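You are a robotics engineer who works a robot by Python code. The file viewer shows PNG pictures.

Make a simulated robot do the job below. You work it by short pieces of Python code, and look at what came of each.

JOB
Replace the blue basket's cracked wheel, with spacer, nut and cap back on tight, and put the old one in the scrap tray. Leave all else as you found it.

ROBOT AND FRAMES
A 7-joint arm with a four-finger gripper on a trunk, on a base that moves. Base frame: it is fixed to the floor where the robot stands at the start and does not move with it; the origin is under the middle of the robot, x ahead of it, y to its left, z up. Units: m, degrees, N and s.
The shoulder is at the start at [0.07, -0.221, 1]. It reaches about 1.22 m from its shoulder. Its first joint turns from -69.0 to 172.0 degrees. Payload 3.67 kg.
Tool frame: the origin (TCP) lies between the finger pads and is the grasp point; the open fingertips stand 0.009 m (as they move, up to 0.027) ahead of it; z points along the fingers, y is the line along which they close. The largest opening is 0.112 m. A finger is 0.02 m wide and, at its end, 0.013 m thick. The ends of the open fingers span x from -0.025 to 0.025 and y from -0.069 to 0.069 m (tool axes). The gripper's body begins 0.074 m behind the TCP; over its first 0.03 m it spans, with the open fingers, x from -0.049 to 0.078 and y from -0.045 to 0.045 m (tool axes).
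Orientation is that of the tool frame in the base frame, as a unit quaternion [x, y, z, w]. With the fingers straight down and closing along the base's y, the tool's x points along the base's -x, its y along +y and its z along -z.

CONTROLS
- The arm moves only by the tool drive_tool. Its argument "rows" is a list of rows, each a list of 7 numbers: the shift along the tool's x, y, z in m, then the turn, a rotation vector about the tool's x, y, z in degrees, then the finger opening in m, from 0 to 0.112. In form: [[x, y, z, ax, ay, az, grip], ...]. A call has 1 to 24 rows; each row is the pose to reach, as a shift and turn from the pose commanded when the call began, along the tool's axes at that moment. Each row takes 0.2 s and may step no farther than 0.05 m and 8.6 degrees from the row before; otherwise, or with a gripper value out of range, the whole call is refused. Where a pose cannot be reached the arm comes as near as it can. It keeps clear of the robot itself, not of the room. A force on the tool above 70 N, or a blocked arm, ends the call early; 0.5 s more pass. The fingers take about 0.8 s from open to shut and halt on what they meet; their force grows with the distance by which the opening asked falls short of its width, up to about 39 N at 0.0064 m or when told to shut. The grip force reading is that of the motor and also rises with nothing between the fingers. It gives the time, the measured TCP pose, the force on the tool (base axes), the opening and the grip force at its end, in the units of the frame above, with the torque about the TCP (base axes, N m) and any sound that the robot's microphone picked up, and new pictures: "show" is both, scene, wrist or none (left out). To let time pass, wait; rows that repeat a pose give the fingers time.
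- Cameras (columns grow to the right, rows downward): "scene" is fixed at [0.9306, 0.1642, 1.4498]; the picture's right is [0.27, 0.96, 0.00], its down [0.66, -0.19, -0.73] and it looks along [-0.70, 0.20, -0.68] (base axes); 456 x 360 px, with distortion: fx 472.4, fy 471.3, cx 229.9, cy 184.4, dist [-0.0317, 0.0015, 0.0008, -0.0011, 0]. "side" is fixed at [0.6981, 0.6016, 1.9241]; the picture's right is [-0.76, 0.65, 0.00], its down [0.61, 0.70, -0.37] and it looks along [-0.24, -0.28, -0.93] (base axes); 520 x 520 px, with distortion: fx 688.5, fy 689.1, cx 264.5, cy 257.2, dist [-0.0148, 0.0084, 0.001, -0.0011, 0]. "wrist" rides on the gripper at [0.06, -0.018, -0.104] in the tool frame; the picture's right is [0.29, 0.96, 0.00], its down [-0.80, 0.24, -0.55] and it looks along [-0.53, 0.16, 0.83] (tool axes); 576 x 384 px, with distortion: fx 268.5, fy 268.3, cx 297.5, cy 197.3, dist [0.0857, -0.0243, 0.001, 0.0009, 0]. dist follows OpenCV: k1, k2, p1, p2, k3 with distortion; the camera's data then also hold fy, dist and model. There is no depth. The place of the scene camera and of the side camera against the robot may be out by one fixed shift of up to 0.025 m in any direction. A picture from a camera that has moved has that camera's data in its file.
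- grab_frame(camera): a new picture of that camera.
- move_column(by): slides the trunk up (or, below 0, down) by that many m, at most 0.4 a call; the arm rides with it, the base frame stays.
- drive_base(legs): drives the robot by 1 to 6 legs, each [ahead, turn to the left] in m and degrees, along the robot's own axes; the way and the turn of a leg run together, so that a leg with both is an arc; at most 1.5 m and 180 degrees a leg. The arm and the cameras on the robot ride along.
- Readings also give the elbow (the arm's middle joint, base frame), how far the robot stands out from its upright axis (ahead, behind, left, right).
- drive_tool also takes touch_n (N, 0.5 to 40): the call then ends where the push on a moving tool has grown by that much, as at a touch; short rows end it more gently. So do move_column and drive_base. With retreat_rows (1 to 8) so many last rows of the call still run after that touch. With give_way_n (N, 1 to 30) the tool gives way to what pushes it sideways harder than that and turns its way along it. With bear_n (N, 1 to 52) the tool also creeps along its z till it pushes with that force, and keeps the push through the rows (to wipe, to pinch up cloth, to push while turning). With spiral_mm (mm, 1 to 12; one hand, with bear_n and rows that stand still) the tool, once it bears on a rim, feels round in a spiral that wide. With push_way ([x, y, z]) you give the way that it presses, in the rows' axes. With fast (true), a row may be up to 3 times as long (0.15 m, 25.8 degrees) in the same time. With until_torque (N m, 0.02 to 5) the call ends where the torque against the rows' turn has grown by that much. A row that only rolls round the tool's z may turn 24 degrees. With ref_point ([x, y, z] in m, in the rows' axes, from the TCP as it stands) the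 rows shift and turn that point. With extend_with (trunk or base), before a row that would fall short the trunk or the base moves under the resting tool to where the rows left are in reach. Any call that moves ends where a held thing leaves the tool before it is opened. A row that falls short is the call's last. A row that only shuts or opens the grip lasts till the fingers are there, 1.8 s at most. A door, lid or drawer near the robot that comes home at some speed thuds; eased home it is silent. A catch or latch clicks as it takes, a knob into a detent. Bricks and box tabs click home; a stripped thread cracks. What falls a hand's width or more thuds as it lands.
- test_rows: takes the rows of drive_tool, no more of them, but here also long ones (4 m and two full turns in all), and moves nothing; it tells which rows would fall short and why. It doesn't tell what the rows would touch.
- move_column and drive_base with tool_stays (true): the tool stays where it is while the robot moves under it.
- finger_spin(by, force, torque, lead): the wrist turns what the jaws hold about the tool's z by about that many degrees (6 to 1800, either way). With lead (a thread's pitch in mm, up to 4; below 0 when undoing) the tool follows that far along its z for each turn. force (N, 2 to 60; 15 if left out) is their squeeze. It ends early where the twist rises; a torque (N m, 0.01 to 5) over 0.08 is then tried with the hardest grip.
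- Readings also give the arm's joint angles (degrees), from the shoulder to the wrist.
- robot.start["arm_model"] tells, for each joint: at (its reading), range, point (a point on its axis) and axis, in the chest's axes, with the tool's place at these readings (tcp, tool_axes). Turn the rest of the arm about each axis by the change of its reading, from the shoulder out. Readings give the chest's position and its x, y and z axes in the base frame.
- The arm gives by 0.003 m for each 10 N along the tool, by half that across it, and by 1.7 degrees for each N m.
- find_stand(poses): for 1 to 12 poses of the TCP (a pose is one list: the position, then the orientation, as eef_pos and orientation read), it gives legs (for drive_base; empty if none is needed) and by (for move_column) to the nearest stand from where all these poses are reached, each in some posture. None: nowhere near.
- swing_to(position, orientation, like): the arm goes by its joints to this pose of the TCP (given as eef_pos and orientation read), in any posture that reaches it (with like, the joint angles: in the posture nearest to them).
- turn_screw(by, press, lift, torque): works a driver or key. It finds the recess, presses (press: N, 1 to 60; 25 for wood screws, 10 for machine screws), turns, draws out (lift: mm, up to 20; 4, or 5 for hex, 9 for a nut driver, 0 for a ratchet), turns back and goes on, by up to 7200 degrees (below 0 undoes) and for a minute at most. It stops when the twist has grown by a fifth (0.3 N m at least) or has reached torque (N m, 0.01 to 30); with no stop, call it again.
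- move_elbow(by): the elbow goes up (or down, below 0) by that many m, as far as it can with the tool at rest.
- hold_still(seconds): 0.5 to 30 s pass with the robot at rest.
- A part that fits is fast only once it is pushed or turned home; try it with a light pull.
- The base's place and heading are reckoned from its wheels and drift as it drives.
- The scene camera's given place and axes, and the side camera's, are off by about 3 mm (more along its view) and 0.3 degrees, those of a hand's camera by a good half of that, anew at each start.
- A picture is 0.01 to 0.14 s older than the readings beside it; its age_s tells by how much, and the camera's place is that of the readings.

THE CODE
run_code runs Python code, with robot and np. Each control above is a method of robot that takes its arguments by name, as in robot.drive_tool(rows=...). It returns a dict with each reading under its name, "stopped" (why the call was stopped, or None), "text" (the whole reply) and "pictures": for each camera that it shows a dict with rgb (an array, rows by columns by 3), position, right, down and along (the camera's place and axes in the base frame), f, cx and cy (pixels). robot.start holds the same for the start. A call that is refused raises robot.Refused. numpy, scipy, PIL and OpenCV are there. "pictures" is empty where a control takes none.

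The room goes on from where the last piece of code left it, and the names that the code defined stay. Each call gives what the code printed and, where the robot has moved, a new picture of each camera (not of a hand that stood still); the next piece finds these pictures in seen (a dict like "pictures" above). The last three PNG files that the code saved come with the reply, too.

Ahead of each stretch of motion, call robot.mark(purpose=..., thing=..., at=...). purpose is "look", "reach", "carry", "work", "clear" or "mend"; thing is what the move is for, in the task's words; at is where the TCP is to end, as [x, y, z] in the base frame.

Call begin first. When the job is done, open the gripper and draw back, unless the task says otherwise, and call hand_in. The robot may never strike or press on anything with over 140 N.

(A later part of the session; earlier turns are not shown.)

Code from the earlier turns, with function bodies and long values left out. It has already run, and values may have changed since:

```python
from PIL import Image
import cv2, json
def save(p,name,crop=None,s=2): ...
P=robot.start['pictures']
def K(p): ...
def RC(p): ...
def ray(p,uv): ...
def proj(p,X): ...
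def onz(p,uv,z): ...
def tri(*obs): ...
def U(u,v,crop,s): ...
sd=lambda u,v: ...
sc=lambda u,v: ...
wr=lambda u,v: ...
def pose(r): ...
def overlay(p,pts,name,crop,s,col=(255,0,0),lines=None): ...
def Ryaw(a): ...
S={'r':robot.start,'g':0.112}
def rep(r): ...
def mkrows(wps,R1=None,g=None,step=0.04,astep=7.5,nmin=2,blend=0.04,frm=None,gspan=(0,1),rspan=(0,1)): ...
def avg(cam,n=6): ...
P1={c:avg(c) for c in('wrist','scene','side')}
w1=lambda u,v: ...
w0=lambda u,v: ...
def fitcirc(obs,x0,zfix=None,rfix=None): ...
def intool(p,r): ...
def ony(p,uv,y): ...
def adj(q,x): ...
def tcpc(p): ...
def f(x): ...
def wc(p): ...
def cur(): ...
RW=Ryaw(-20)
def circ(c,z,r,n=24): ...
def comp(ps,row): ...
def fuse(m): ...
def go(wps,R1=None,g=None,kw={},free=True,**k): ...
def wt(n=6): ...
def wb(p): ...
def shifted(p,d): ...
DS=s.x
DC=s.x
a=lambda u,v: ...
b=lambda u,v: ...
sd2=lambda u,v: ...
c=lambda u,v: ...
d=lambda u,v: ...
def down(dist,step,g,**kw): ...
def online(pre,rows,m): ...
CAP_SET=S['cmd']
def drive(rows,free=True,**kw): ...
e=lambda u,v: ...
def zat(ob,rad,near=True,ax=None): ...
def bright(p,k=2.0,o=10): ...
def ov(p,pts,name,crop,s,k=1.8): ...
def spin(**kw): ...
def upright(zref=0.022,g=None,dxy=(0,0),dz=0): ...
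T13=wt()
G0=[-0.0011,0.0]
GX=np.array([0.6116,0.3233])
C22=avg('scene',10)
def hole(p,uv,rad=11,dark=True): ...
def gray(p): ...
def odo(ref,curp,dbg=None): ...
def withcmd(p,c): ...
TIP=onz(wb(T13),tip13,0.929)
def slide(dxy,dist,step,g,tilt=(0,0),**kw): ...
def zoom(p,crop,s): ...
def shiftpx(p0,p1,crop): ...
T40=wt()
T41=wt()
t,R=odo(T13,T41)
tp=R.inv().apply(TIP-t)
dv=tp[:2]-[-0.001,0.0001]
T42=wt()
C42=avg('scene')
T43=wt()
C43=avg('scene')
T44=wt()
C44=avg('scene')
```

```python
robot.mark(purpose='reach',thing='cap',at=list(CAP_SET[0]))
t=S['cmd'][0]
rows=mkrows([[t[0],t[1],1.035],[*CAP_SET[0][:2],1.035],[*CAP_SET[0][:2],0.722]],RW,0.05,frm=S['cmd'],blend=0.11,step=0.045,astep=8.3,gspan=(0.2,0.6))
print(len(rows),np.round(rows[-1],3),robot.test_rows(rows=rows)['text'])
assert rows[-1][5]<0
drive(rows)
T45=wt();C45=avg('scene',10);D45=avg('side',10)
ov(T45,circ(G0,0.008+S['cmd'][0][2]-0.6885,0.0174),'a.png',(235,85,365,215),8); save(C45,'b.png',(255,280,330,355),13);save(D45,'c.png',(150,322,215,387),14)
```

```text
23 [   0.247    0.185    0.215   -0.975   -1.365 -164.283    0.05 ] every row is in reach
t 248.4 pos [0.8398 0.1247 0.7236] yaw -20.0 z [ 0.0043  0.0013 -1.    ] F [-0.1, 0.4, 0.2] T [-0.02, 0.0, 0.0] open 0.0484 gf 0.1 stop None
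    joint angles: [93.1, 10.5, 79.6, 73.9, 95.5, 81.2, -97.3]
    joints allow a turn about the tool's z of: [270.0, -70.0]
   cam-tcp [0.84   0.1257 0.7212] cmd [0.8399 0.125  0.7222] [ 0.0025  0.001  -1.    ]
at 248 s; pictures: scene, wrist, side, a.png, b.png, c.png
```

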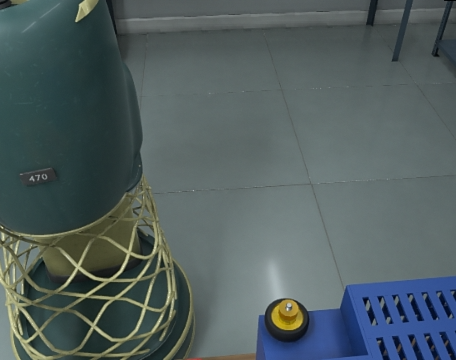

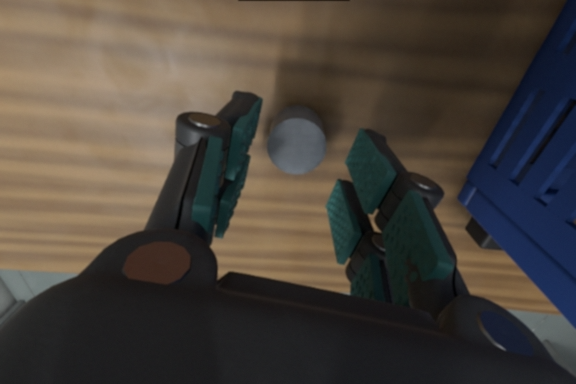

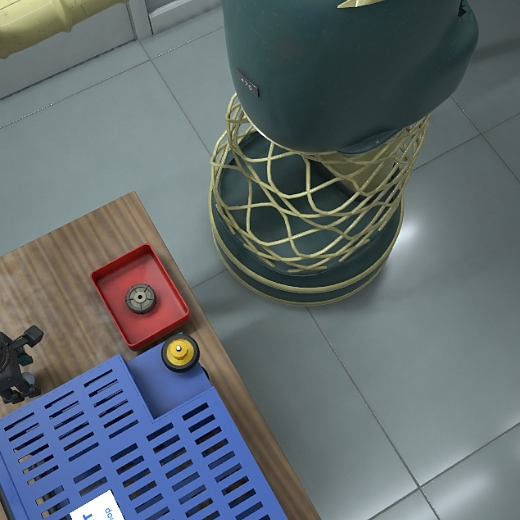

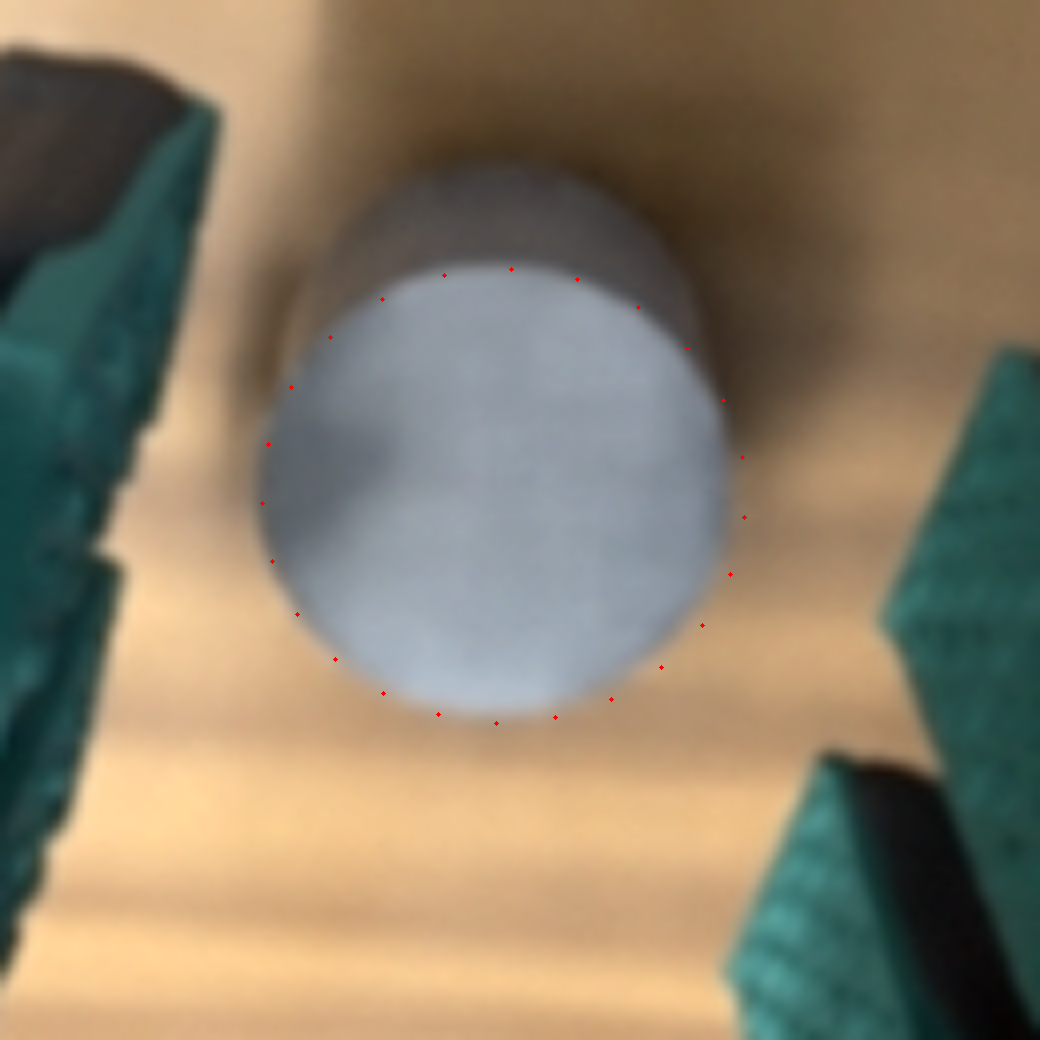

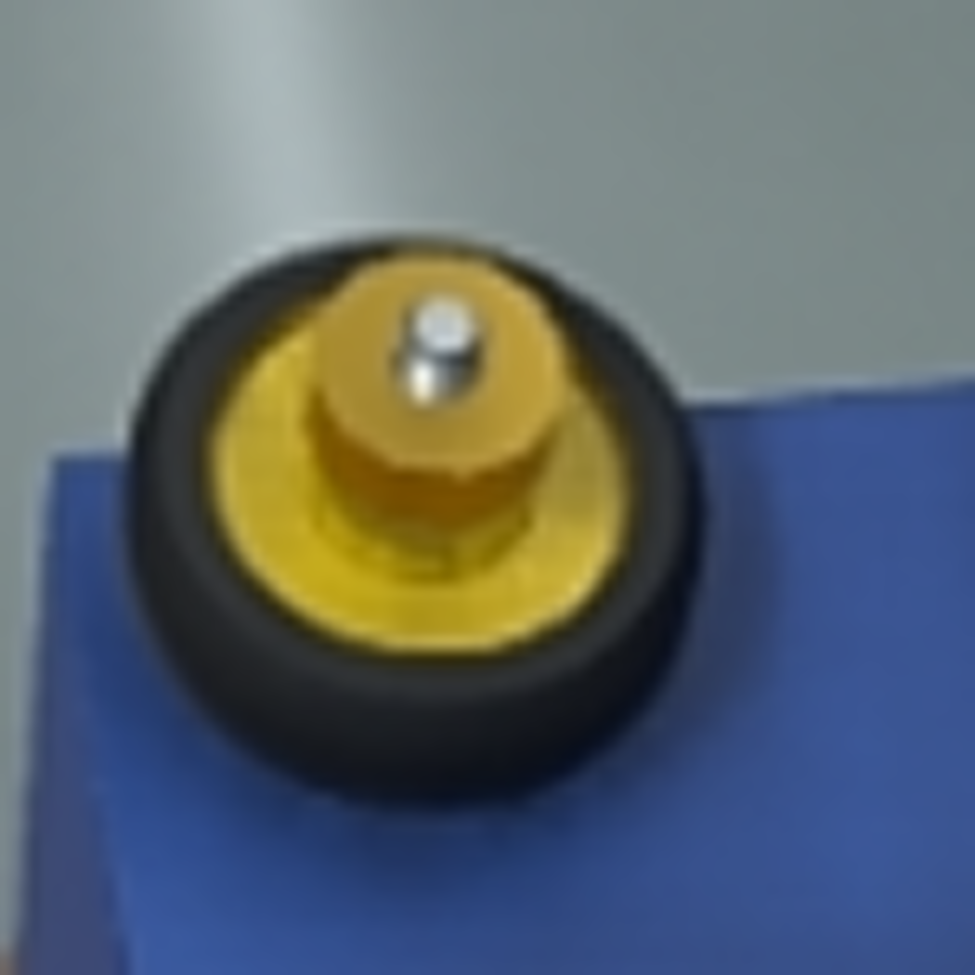

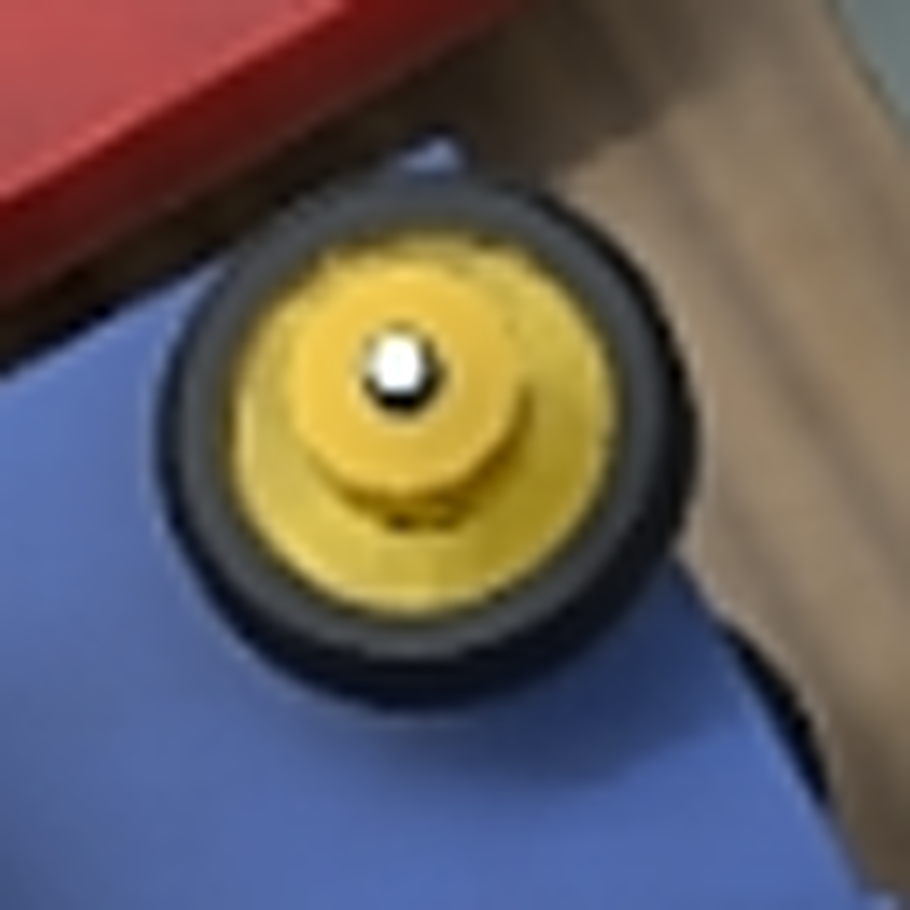

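```python
SC=shifted(C45,DC); SD5=shifted(D45,DS)
ax,er=tri(c(444,322),d(396,361)); print('axle tip',ax,er,'nut top',tri(c(440,362),d(404,378)))
GX2=ax[:2]+(np.array([0.6111,0.3231])-[0.6127,0.3241]); print(GX2)
t,R=S['cmd']
go([[*(t+R.apply([0.0003,-0.0007,0]))[:2],0.6905]],RW,0.045,step=0.014)
T46=wt(); ov(T46,circ(G0,0.010,0.0174),'c.png',(235,105,365,235),8)
r=drive([[0,0,0,0,0,0,0.0265]],free=False)
assert 0.030<r['opening']<0.035
robot.mark(purpose='carry',thing='cap',at=[*GX2,0.941])
t=S['cmd'][0]
go([[t[0],t[1],1.035],[*GX2,1.035],[*GX2,0.973]],RW,0.0265,blend=0.11,step=0.045)
T47=wt();C47=avg('scene'); t,R=odo(T13,T47); tp=R.inv().apply(TIP-t); print('tip in tool',tp,'z axis',R.apply([0,0,1]))
ov(T47,circ(G0,0.010,0.0174)+circ(G0,tp[2]+0.0245,0.0213),'a.png',(225,75,375,225),7);save(C47,'b.png',(240,250,350,360),9)
```

```text
axle tip [0.6098 0.3254 0.9302] [0.0003, 0.0003] nut top (array([0.6099, 0.3255, 0.9232]), [0.0004, 0.0004])
[0.6082 0.3244]
t 249.6 pos [0.8372 0.1246 0.6914] yaw -19.9 z [ 0.0009 -0.0063 -1.    ] F [-0.2, -0.5, 0.0] T [0.0, 0.0, 0.02] open 0.045 gf 0.0 stop None
    joint angles: [91.5, 10.0, 78.4, 73.3, 94.5, 79.8, -97.3]
    joints allow a turn about the tool's z of: [270.0, -70.0]
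   cam-tcp [0.8384 0.1255 0.6919] cmd [0.8388 0.1247 0.6909] [ 0.0004 -0.0019 -1.    ]
t 250.6 pos [0.838  0.1234 0.6932] yaw -19.9 z [-0.001  -0.0059 -1.    ] F [1.3, -0.2, 0.3] T [-0.04, 0.03, -0.02] open 0.0317 gf 22.8 stop None
    mean force: [-0.28, 0.13, 0.48]
    joint angles: [91.5, 10.1, 78.4, 73.2, 94.5, 79.9, -97.4]
    joints allow a turn about the tool's z of: [270.0, -70.0]
   cam-tcp [0.8389 0.1254 0.691 ] cmd [0.8388 0.1247 0.6909] [ 0.0004 -0.0019 -1.    ]
t 254.4 pos [0.6092 0.3236 0.9756] yaw -20.0 z [-0.0023 -0.0016 -1.    ] F [-0.7, 0.5, 0.9] T [-0.02, -0.02, 0.01] open 0.0317 gf 22.7 stop None
    joint angles: [111.2, -3.5, 89.7, 83.7, 111.2, 90.9, -72.8]
    joints allow a turn about the tool's z of: [260.0, -100.0]
   cam-tcp [0.6087 0.3242 0.9731] cmd [0.6084 0.3242 0.9733] [-0.0002 -0.0004 -1.    ]
  odo n 38 med res px 0.30834793922525705 dt [ 0.0041 -0.0011  0.0006] dr [-0.0567 -0.0667  0.5962]
tip in tool [-0.0006  0.0001  0.045 ] z axis [ 0.001  -0.0013 -1.    ]
at 254 s; pictures: scene, wrist, side, c.png, a.png, b.png
```

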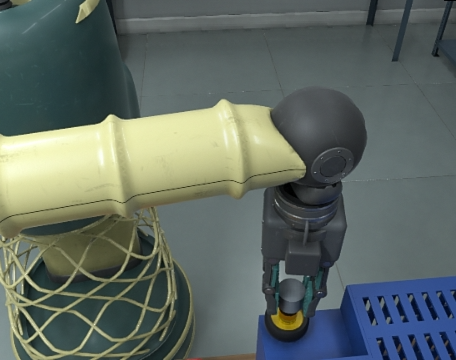

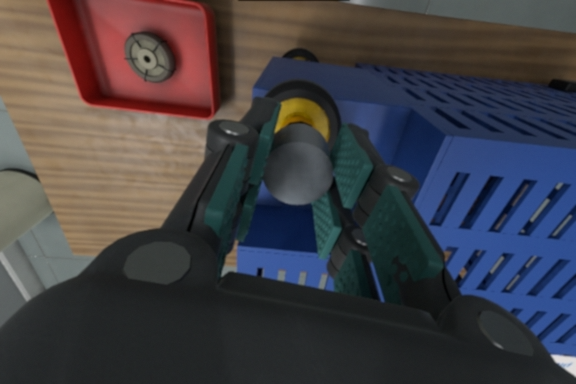

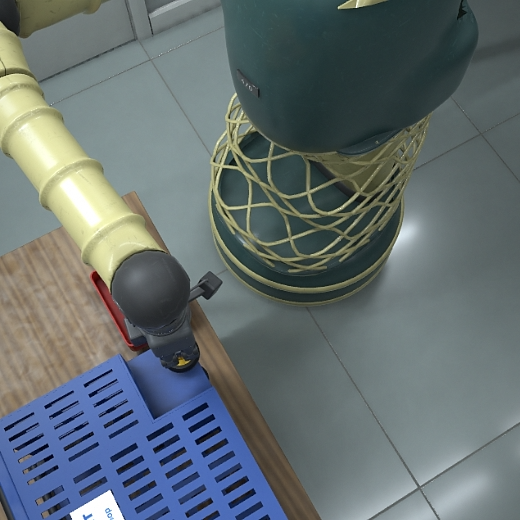

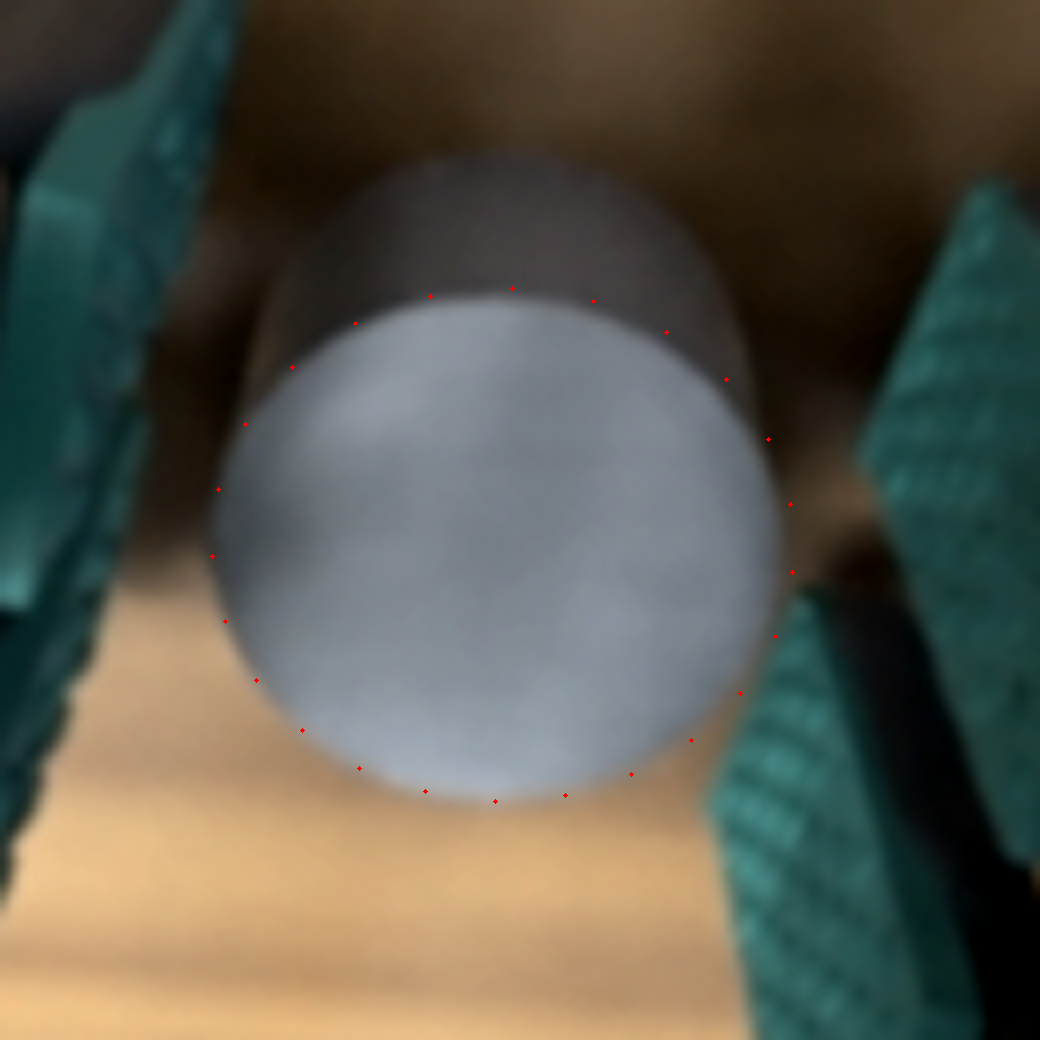

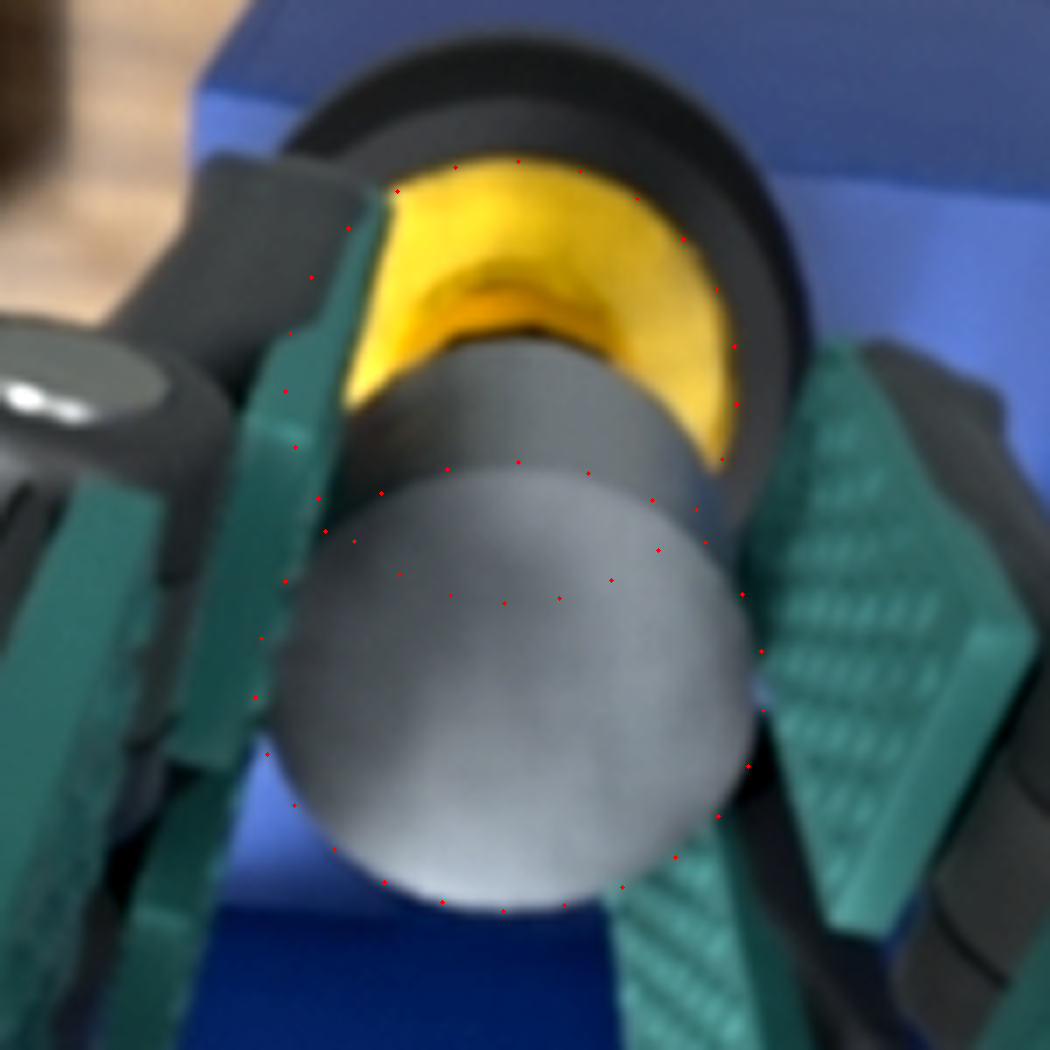

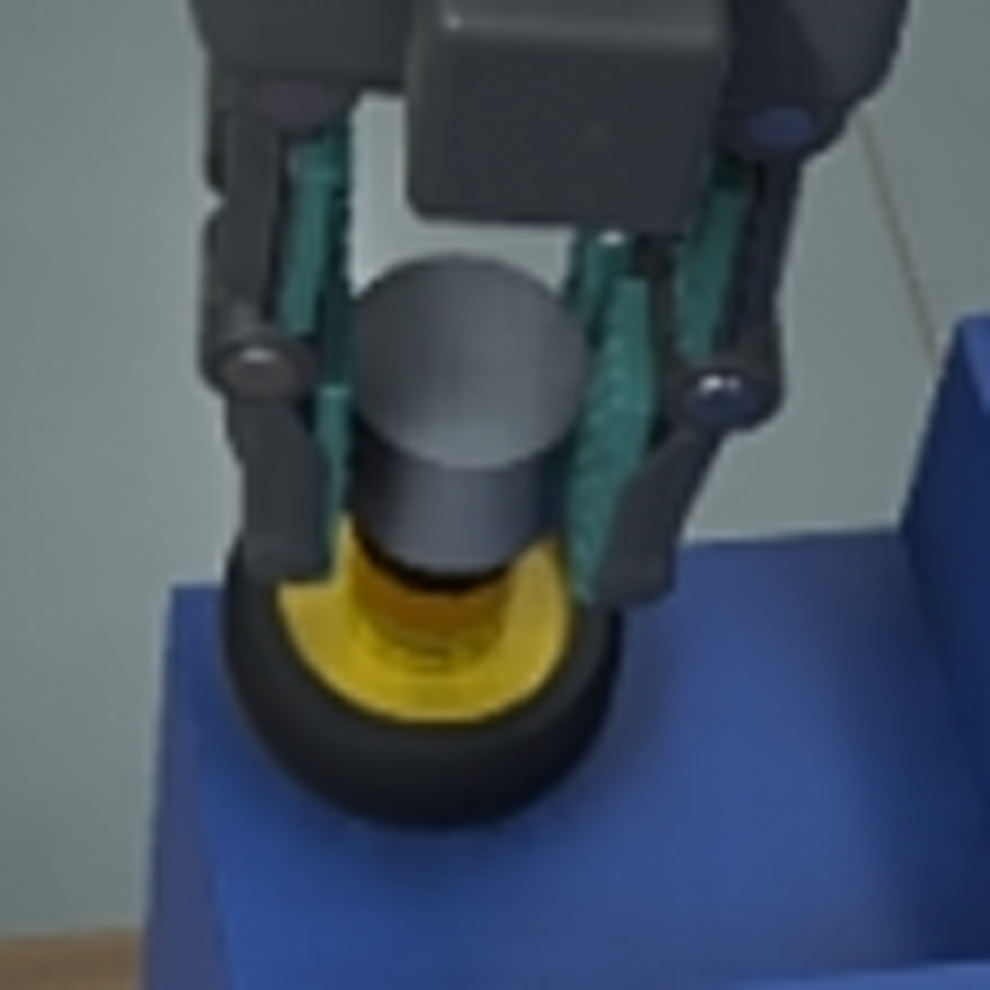

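```python
r=slide((0.0004,0.0),0.036,0.003,0.0265,touch_n=4)
T48=wt();C48=avg('scene'); t,R=odo(T13,T48); tp=R.inv().apply(TIP-t); print('tip in tool',tp,'z axis',R.apply([0,0,1]))
ov(T48,circ(G0,0.010,0.0174)+circ(G0,tp[2]+0.0245,0.0213),'a.png',(225,75,375,225),7);save(C48,'b.png',(240,250,350,360),9)
```

```text
t 257.3 pos [0.6079 0.3241 0.9457] yaw -20.0 z [-0.0023 -0.0016 -1.    ] F [-0.8, -0.3, 1.9] T [-0.02, 0.0, 0.02] open 0.0317 gf 22.7 stop stopped in row 12: the force on the tool changed by as much as was asked; the commanded pose now lies on the row's line, as far along as the tool got
    joint angles: [109.7, -3.5, 88.2, 85.0, 109.8, 89.0, -72.0]
    joints allow a turn about the tool's z of: [260.0, -100.0]
    stopped in row 12: the force on the tool changed by as much as was asked; the commanded pose now lies on the row's line, as far along as the tool got
   cam-tcp [0.6087 0.3258 0.9431] cmd [0.608  0.3244 0.9444] [-0.0002 -0.0004 -1.    ]
  odo n 29 med res px 0.5229159406486232 dt [ 0.0032 -0.0008 -0.001 ] dr [-0.0588  0.1281  0.3798]
tip in tool [-0.002   0.0001  0.0144] z axis [-0.0024 -0.0014 -1.    ]
at 257 s; pictures: scene, wrist, side, a.png, b.png
```

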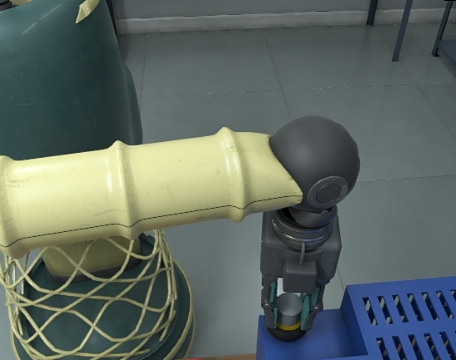

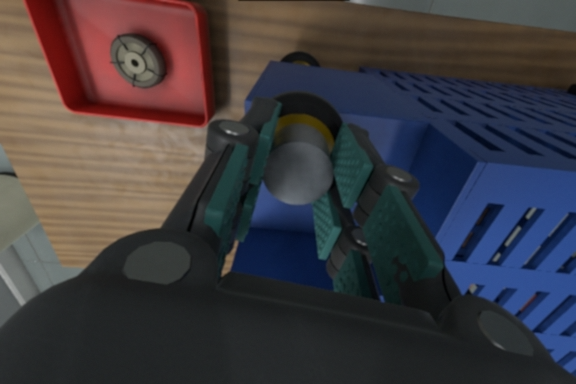

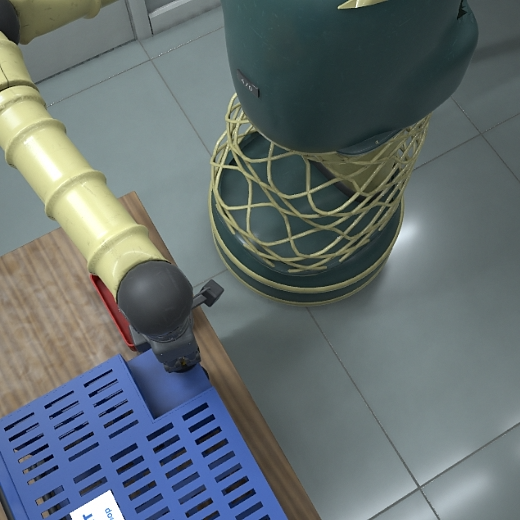

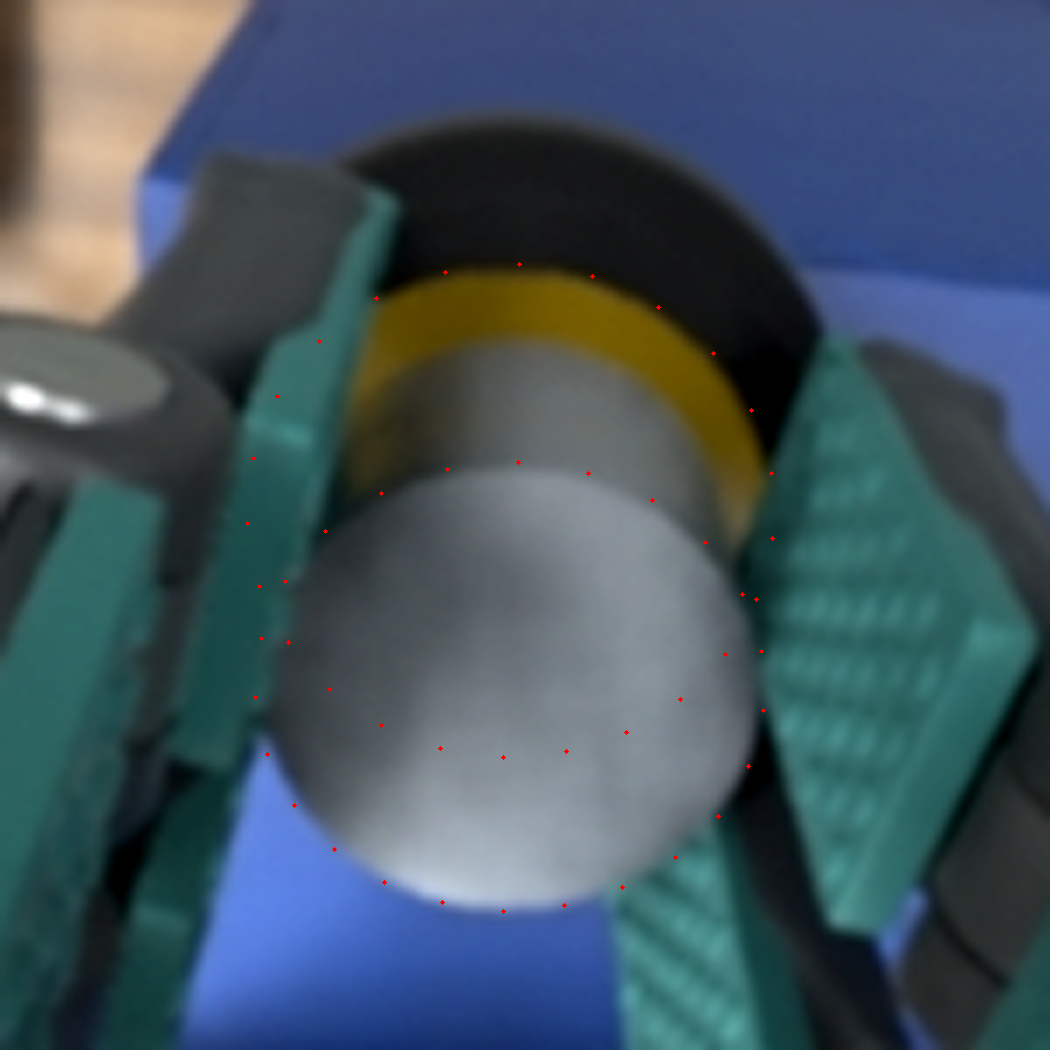

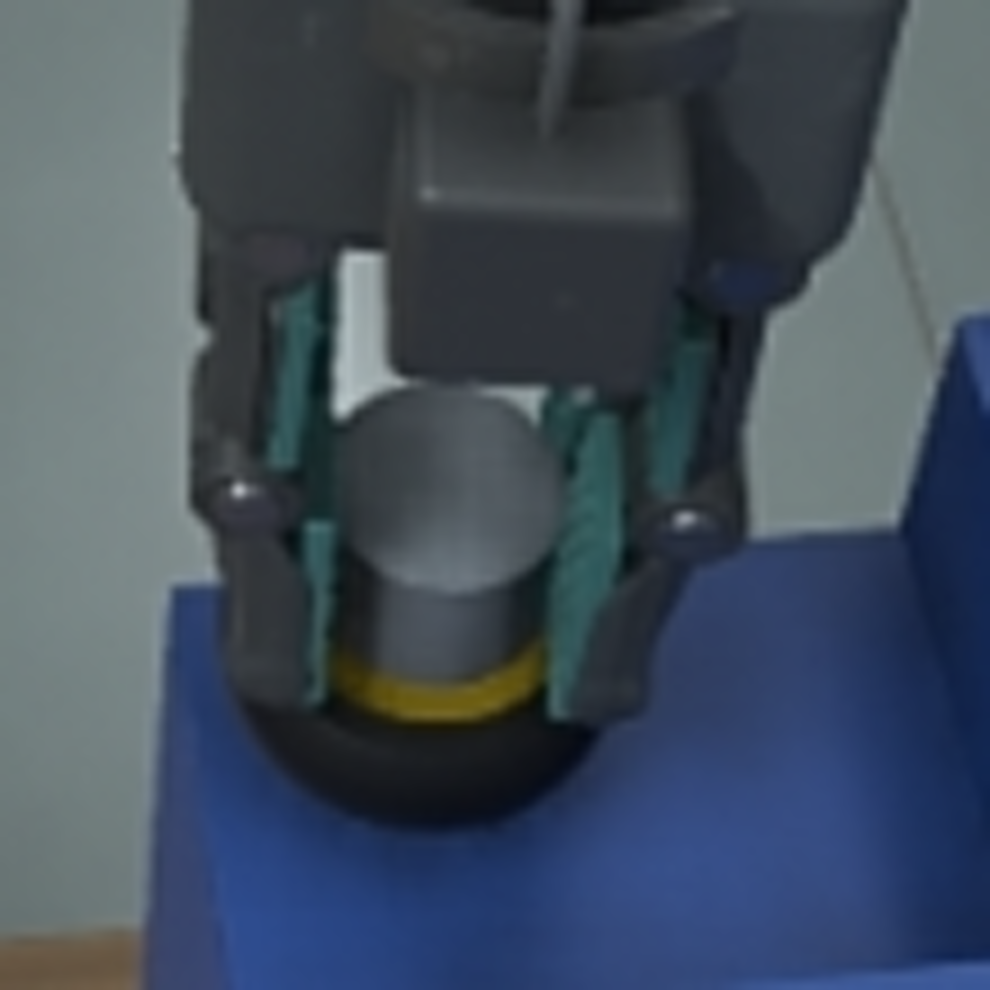

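```python
robot.mark(purpose='work',thing='cap',at=[*GX2,0.9415])
r=slide((-0.0004,0.0),0.010,0.001,0.0265,touch_n=20,free=False)
T49=wt();C49=avg('scene'); t,R=odo(T13,T49); tp=R.inv().apply(TIP-t); print('tip in tool',tp,'z axis',R.apply([0,0,1]))
ov(T49,circ(G0,0.010,0.0174)+circ(G0,tp[2]+0.0245,0.0213),'a.png',(225,75,375,225),7);save(C49,'b.png',(240,250,350,360),9)
```

```text
t 259.7 pos [0.6075 0.3248 0.9451] yaw -20.0 z [ 0.0016 -0.0023 -1.    ] F [1.9, 1.7, 20.5] T [-0.12, 0.01, 0.07] open 0.0317 gf 22.3 stop None
    joint angles: [109.6, -3.5, 88.1, 85.1, 109.6, 88.8, -72.0]
    joints allow a turn about the tool's z of: [260.0, -100.0]
    heard: snap
   cam-tcp [0.6092 0.3256 0.9415] cmd [0.6084 0.3242 0.9344] [-0.0002 -0.0004 -1.    ]
  odo n 5 med res px 0.05216532725522427 dt [0.0043 0.001  0.0021] dr [-0.6655  0.1344 -0.3101]
tip in tool [-0.0012 -0.0019  0.0075] z axis [-0.0026 -0.012  -0.9999]
at 260 s; pictures: scene, wrist, side, a.png, b.png
```

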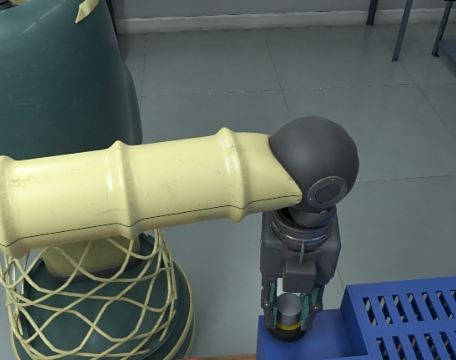

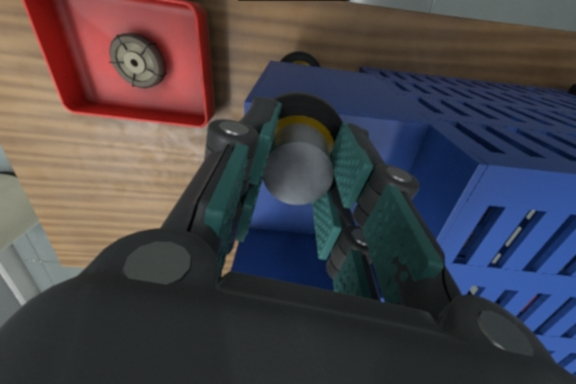

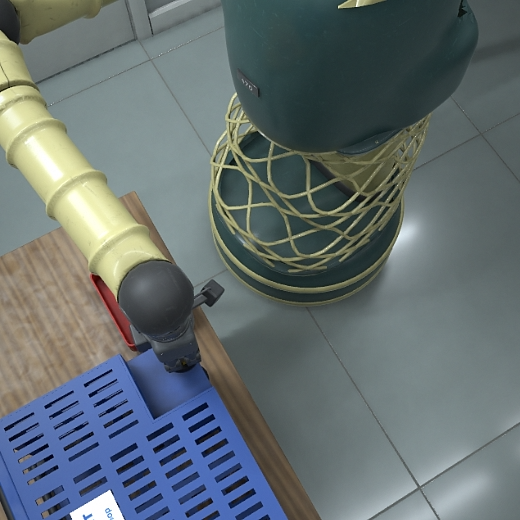

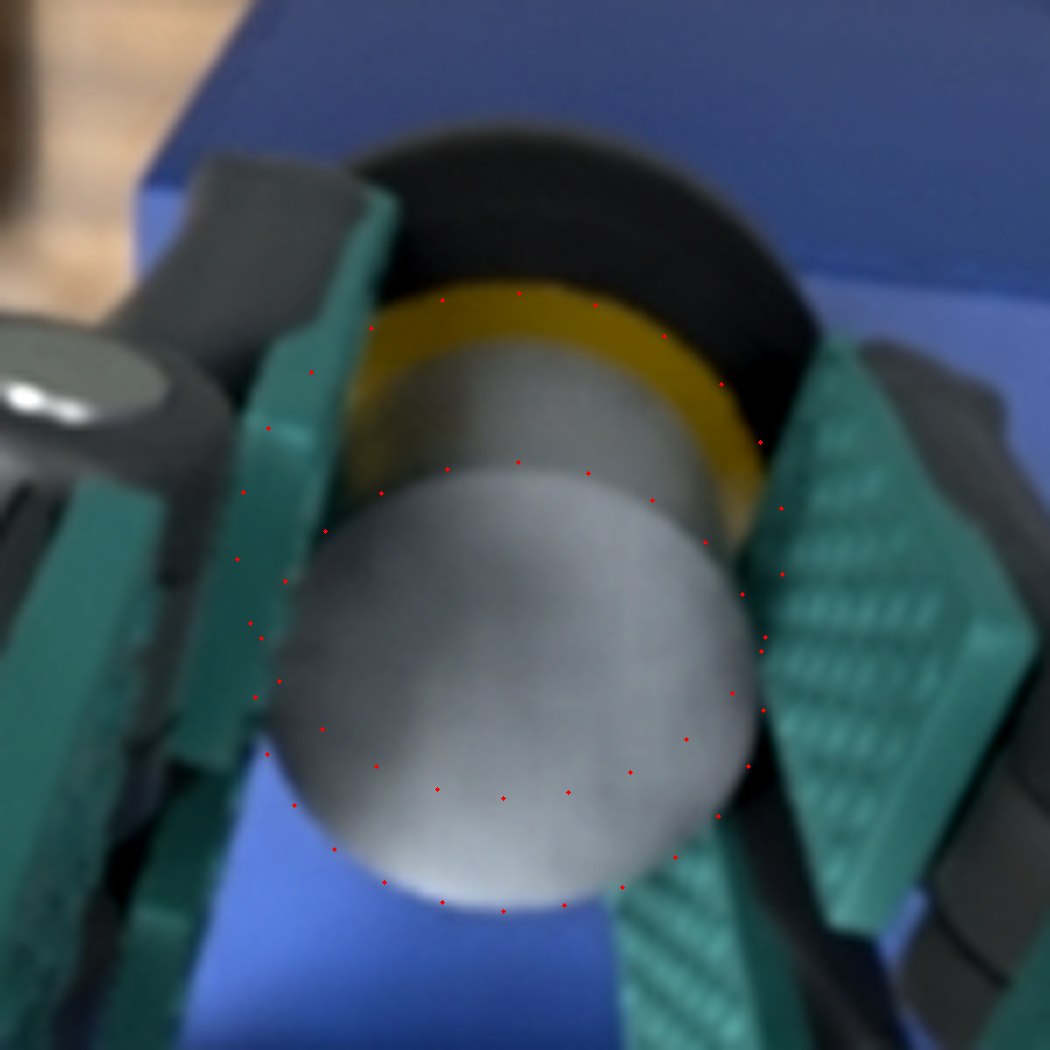

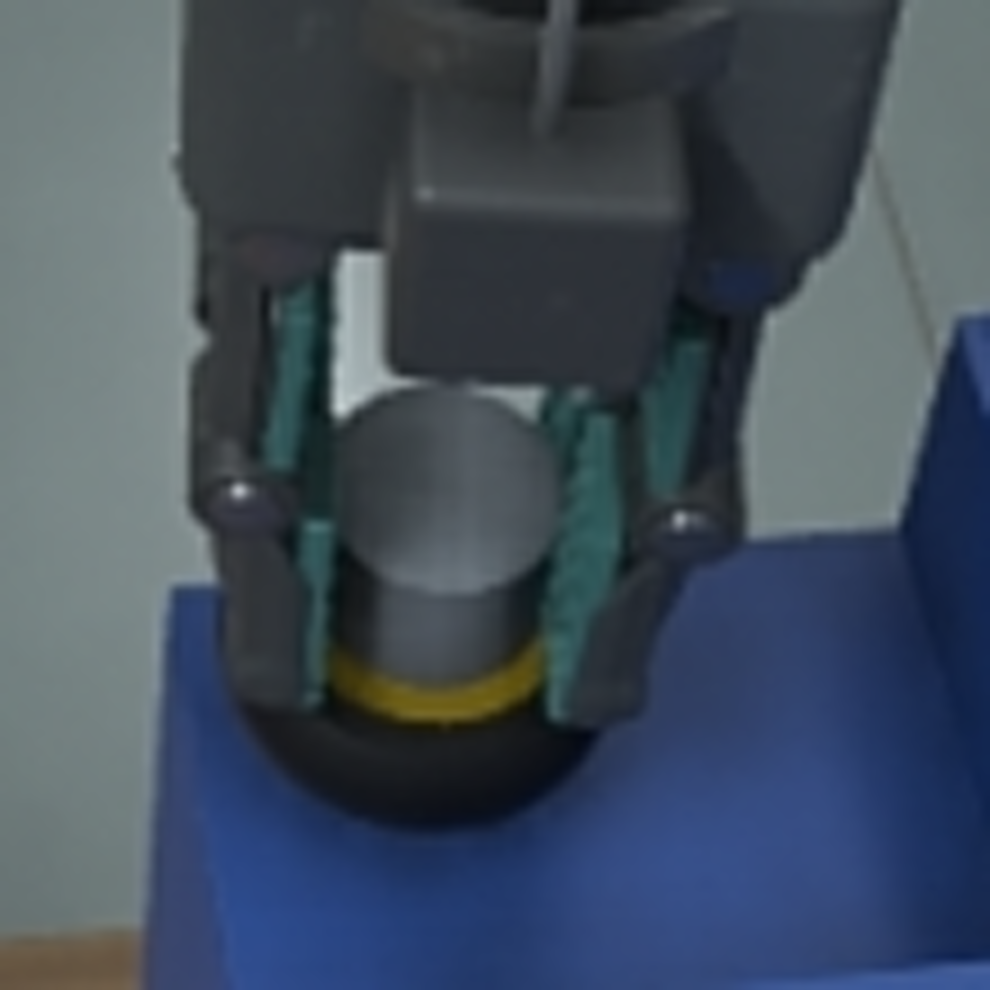

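```python
rows=[[0,0,-z,0,0,0,0.0265] for z in(0.003,0.006,0.008,0.0092,0.0098,0.0098,0.0098,0.0098)]
r=drive(rows,free=False)
```

```text
t 261.4 pos [0.6076 0.3248 0.9452] yaw -19.9 z [-0.0027 -0.0036 -1.    ] F [-0.5, 0.1, -2.7] T [-0.02, 0.01, 0.04] open 0.0317 gf 23.0 stop None
    mean force: [-0.98, -0.1, -2.89]
    joint angles: [109.6, -3.5, 88.2, 85.1, 109.8, 88.9, -72.0]
    joints allow a turn about the tool's z of: [260.0, -100.0]
   cam-tcp [0.6104 0.326  0.9423] cmd [0.6084 0.3242 0.9442] [-0.0002 -0.0004 -1.    ]
at 261 s; pictures: scene, wrist, side
```

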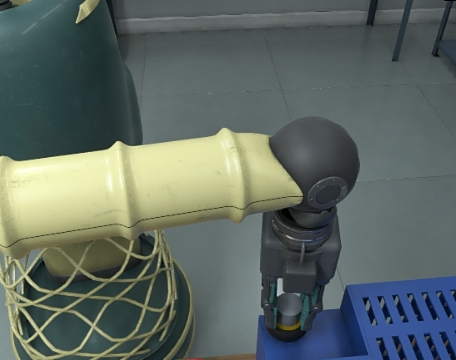

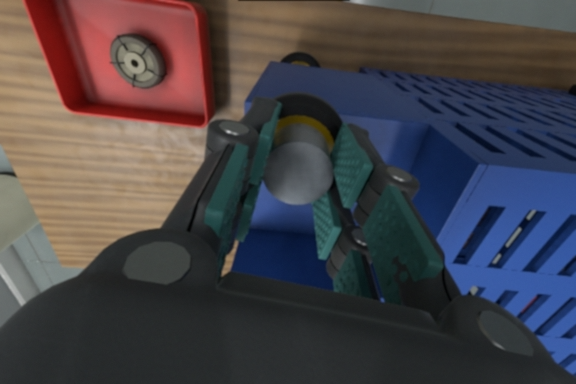

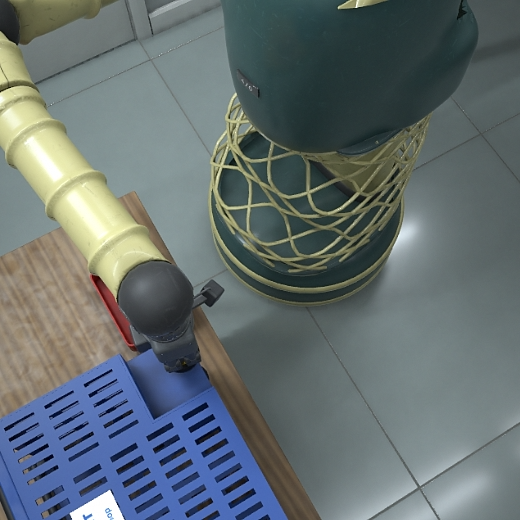

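```python
robot.mark(purpose='clear',thing='cap',at=[0.52,0.34,1.07])
r=drive([[0,0,0.001,0,0,0,0.05]],free=False)
assert 'pop' not in r['text']
t=S['cmd'][0]
r=go([[t[0],t[1],1.04],[0.52,0.34,1.07]],RW,0.08,blend=0.05,step=0.035,gspan=(0.3,0.9))
T50=wt();C50=avg('scene',10);D50=avg('side',10)
z2=lambda p,crop,s:cv2.resize(p['rgb'][crop[1]:crop[3],crop[0]:crop[2]],None,fx=s,fy=s,interpolation=cv2.INTER_CUBIC)
Image.fromarray(np.hstack([z2(P1['scene'],(257,280,322,350),9),z2(C50,(255,282,320,352),9)])).save('a.png')
Image.fromarray(np.hstack([z2(P['side'],(0,180,330,520),2),z2(D50,(0,180,330,520),2)])).save('b.png')
save(T50,'c.png',None,2)
```

```text
t 262.2 pos [0.6072 0.3244 0.9434] yaw -19.9 z [-0.0027 -0.0036 -1.    ] F [-1.1, 1.0, 0.0] T [0.0, 0.0, -0.01] open 0.0495 gf 0.0 stop None
    joint angles: [109.6, -3.5, 88.2, 85.1, 109.8, 88.9, -72.1]
    joints allow a turn about the tool's z of: [260.0, -100.0]
   cam-tcp [0.6085 0.3248 0.9425] cmd [0.6084 0.3242 0.9432] [-0.0002 -0.0004 -1.    ]
t 264.4 pos [0.5207 0.3394 1.0703] yaw -19.9 z [ 0.0039 -0.0007 -1.    ] F [-1.0, 0.2, 0.6] T [0.02, 0.0, -0.01] open 0.0802 gf 0.0 stop None
    joint angles: [118.3, -5.3, 95.8, 86.3, 117.8, 94.4, -66.0]
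    joints allow a turn about the tool's z of: [260.0, -110.0]
   cam-tcp [0.5223 0.3416 1.0682] cmd [0.5204 0.3401 1.0698] [ 0.0008 -0.0002 -1.    ]
at 264 s; pictures: scene, wrist, side, a.png, b.png, c.png
```

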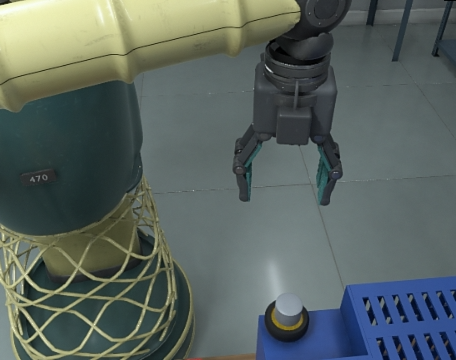

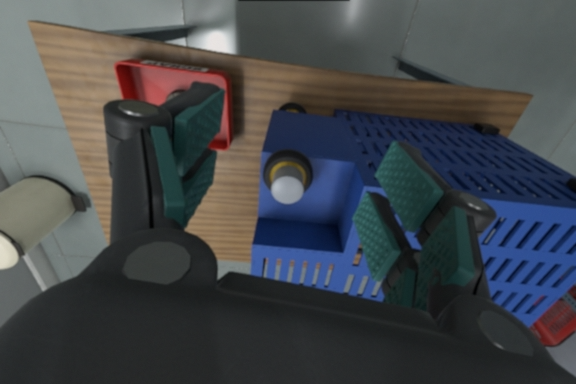

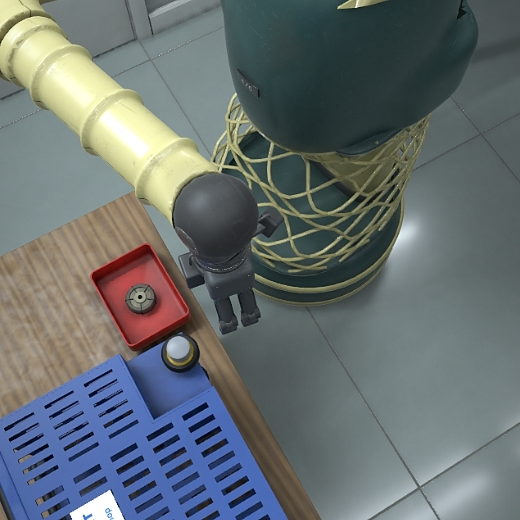

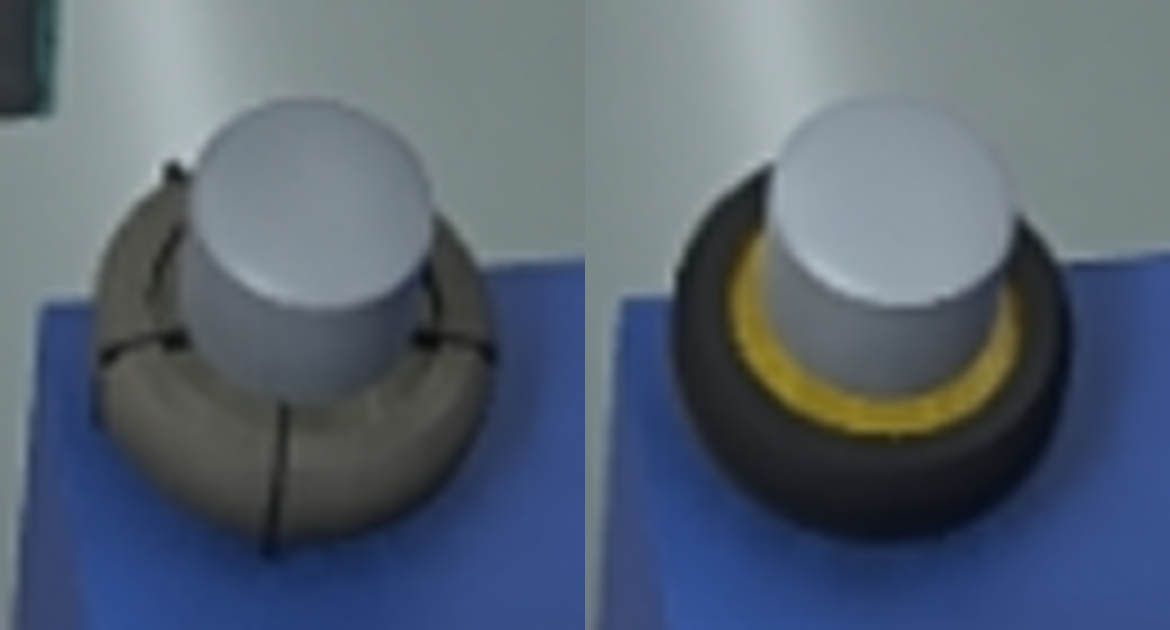

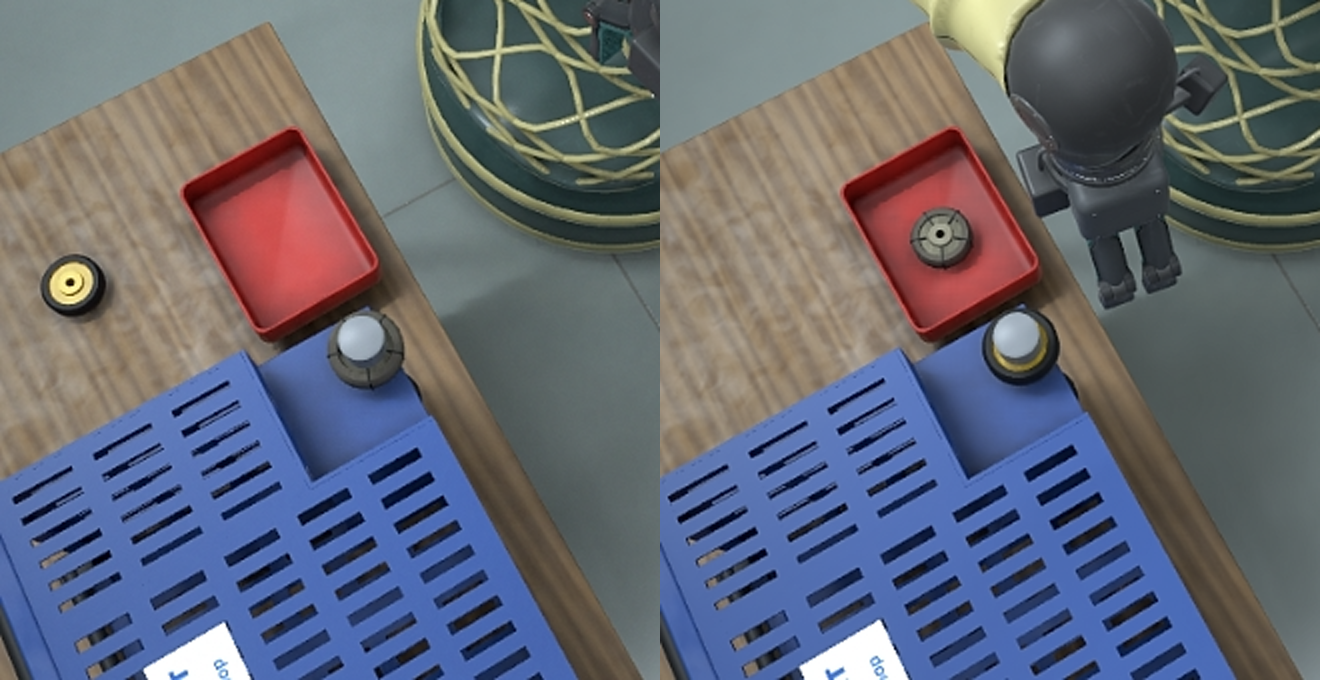

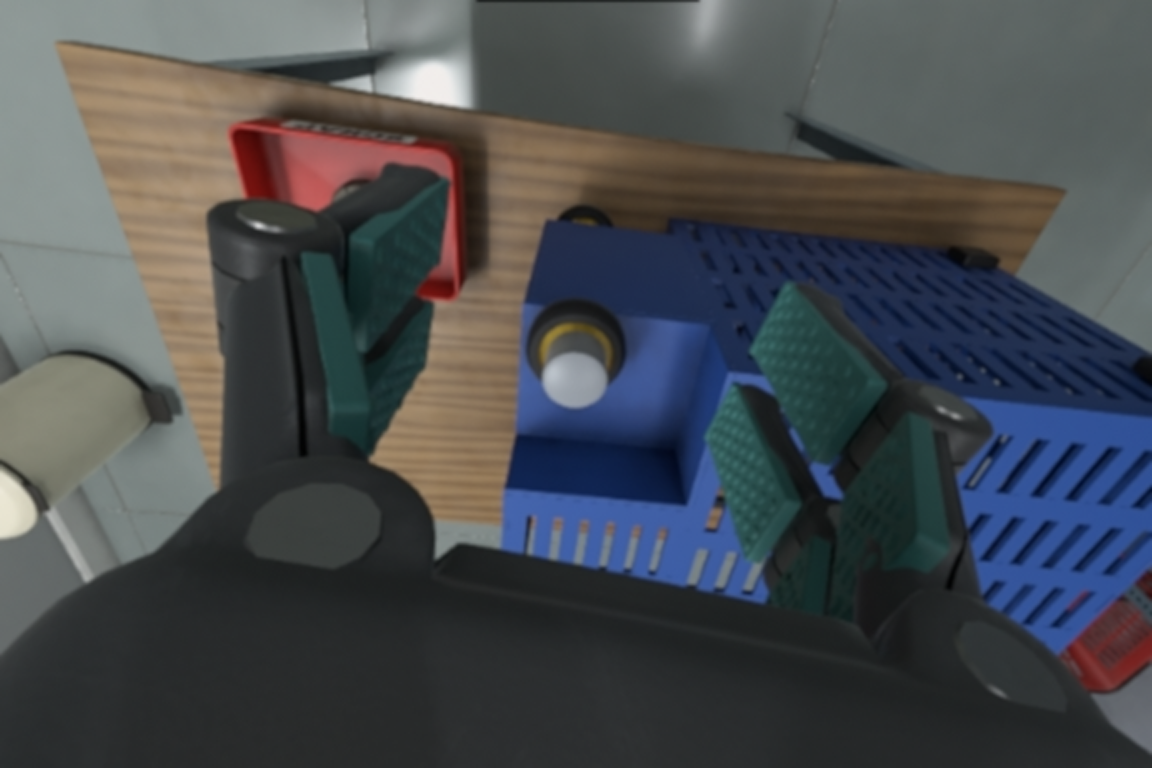

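Request:
hand_in()

```text
Handed in.
```

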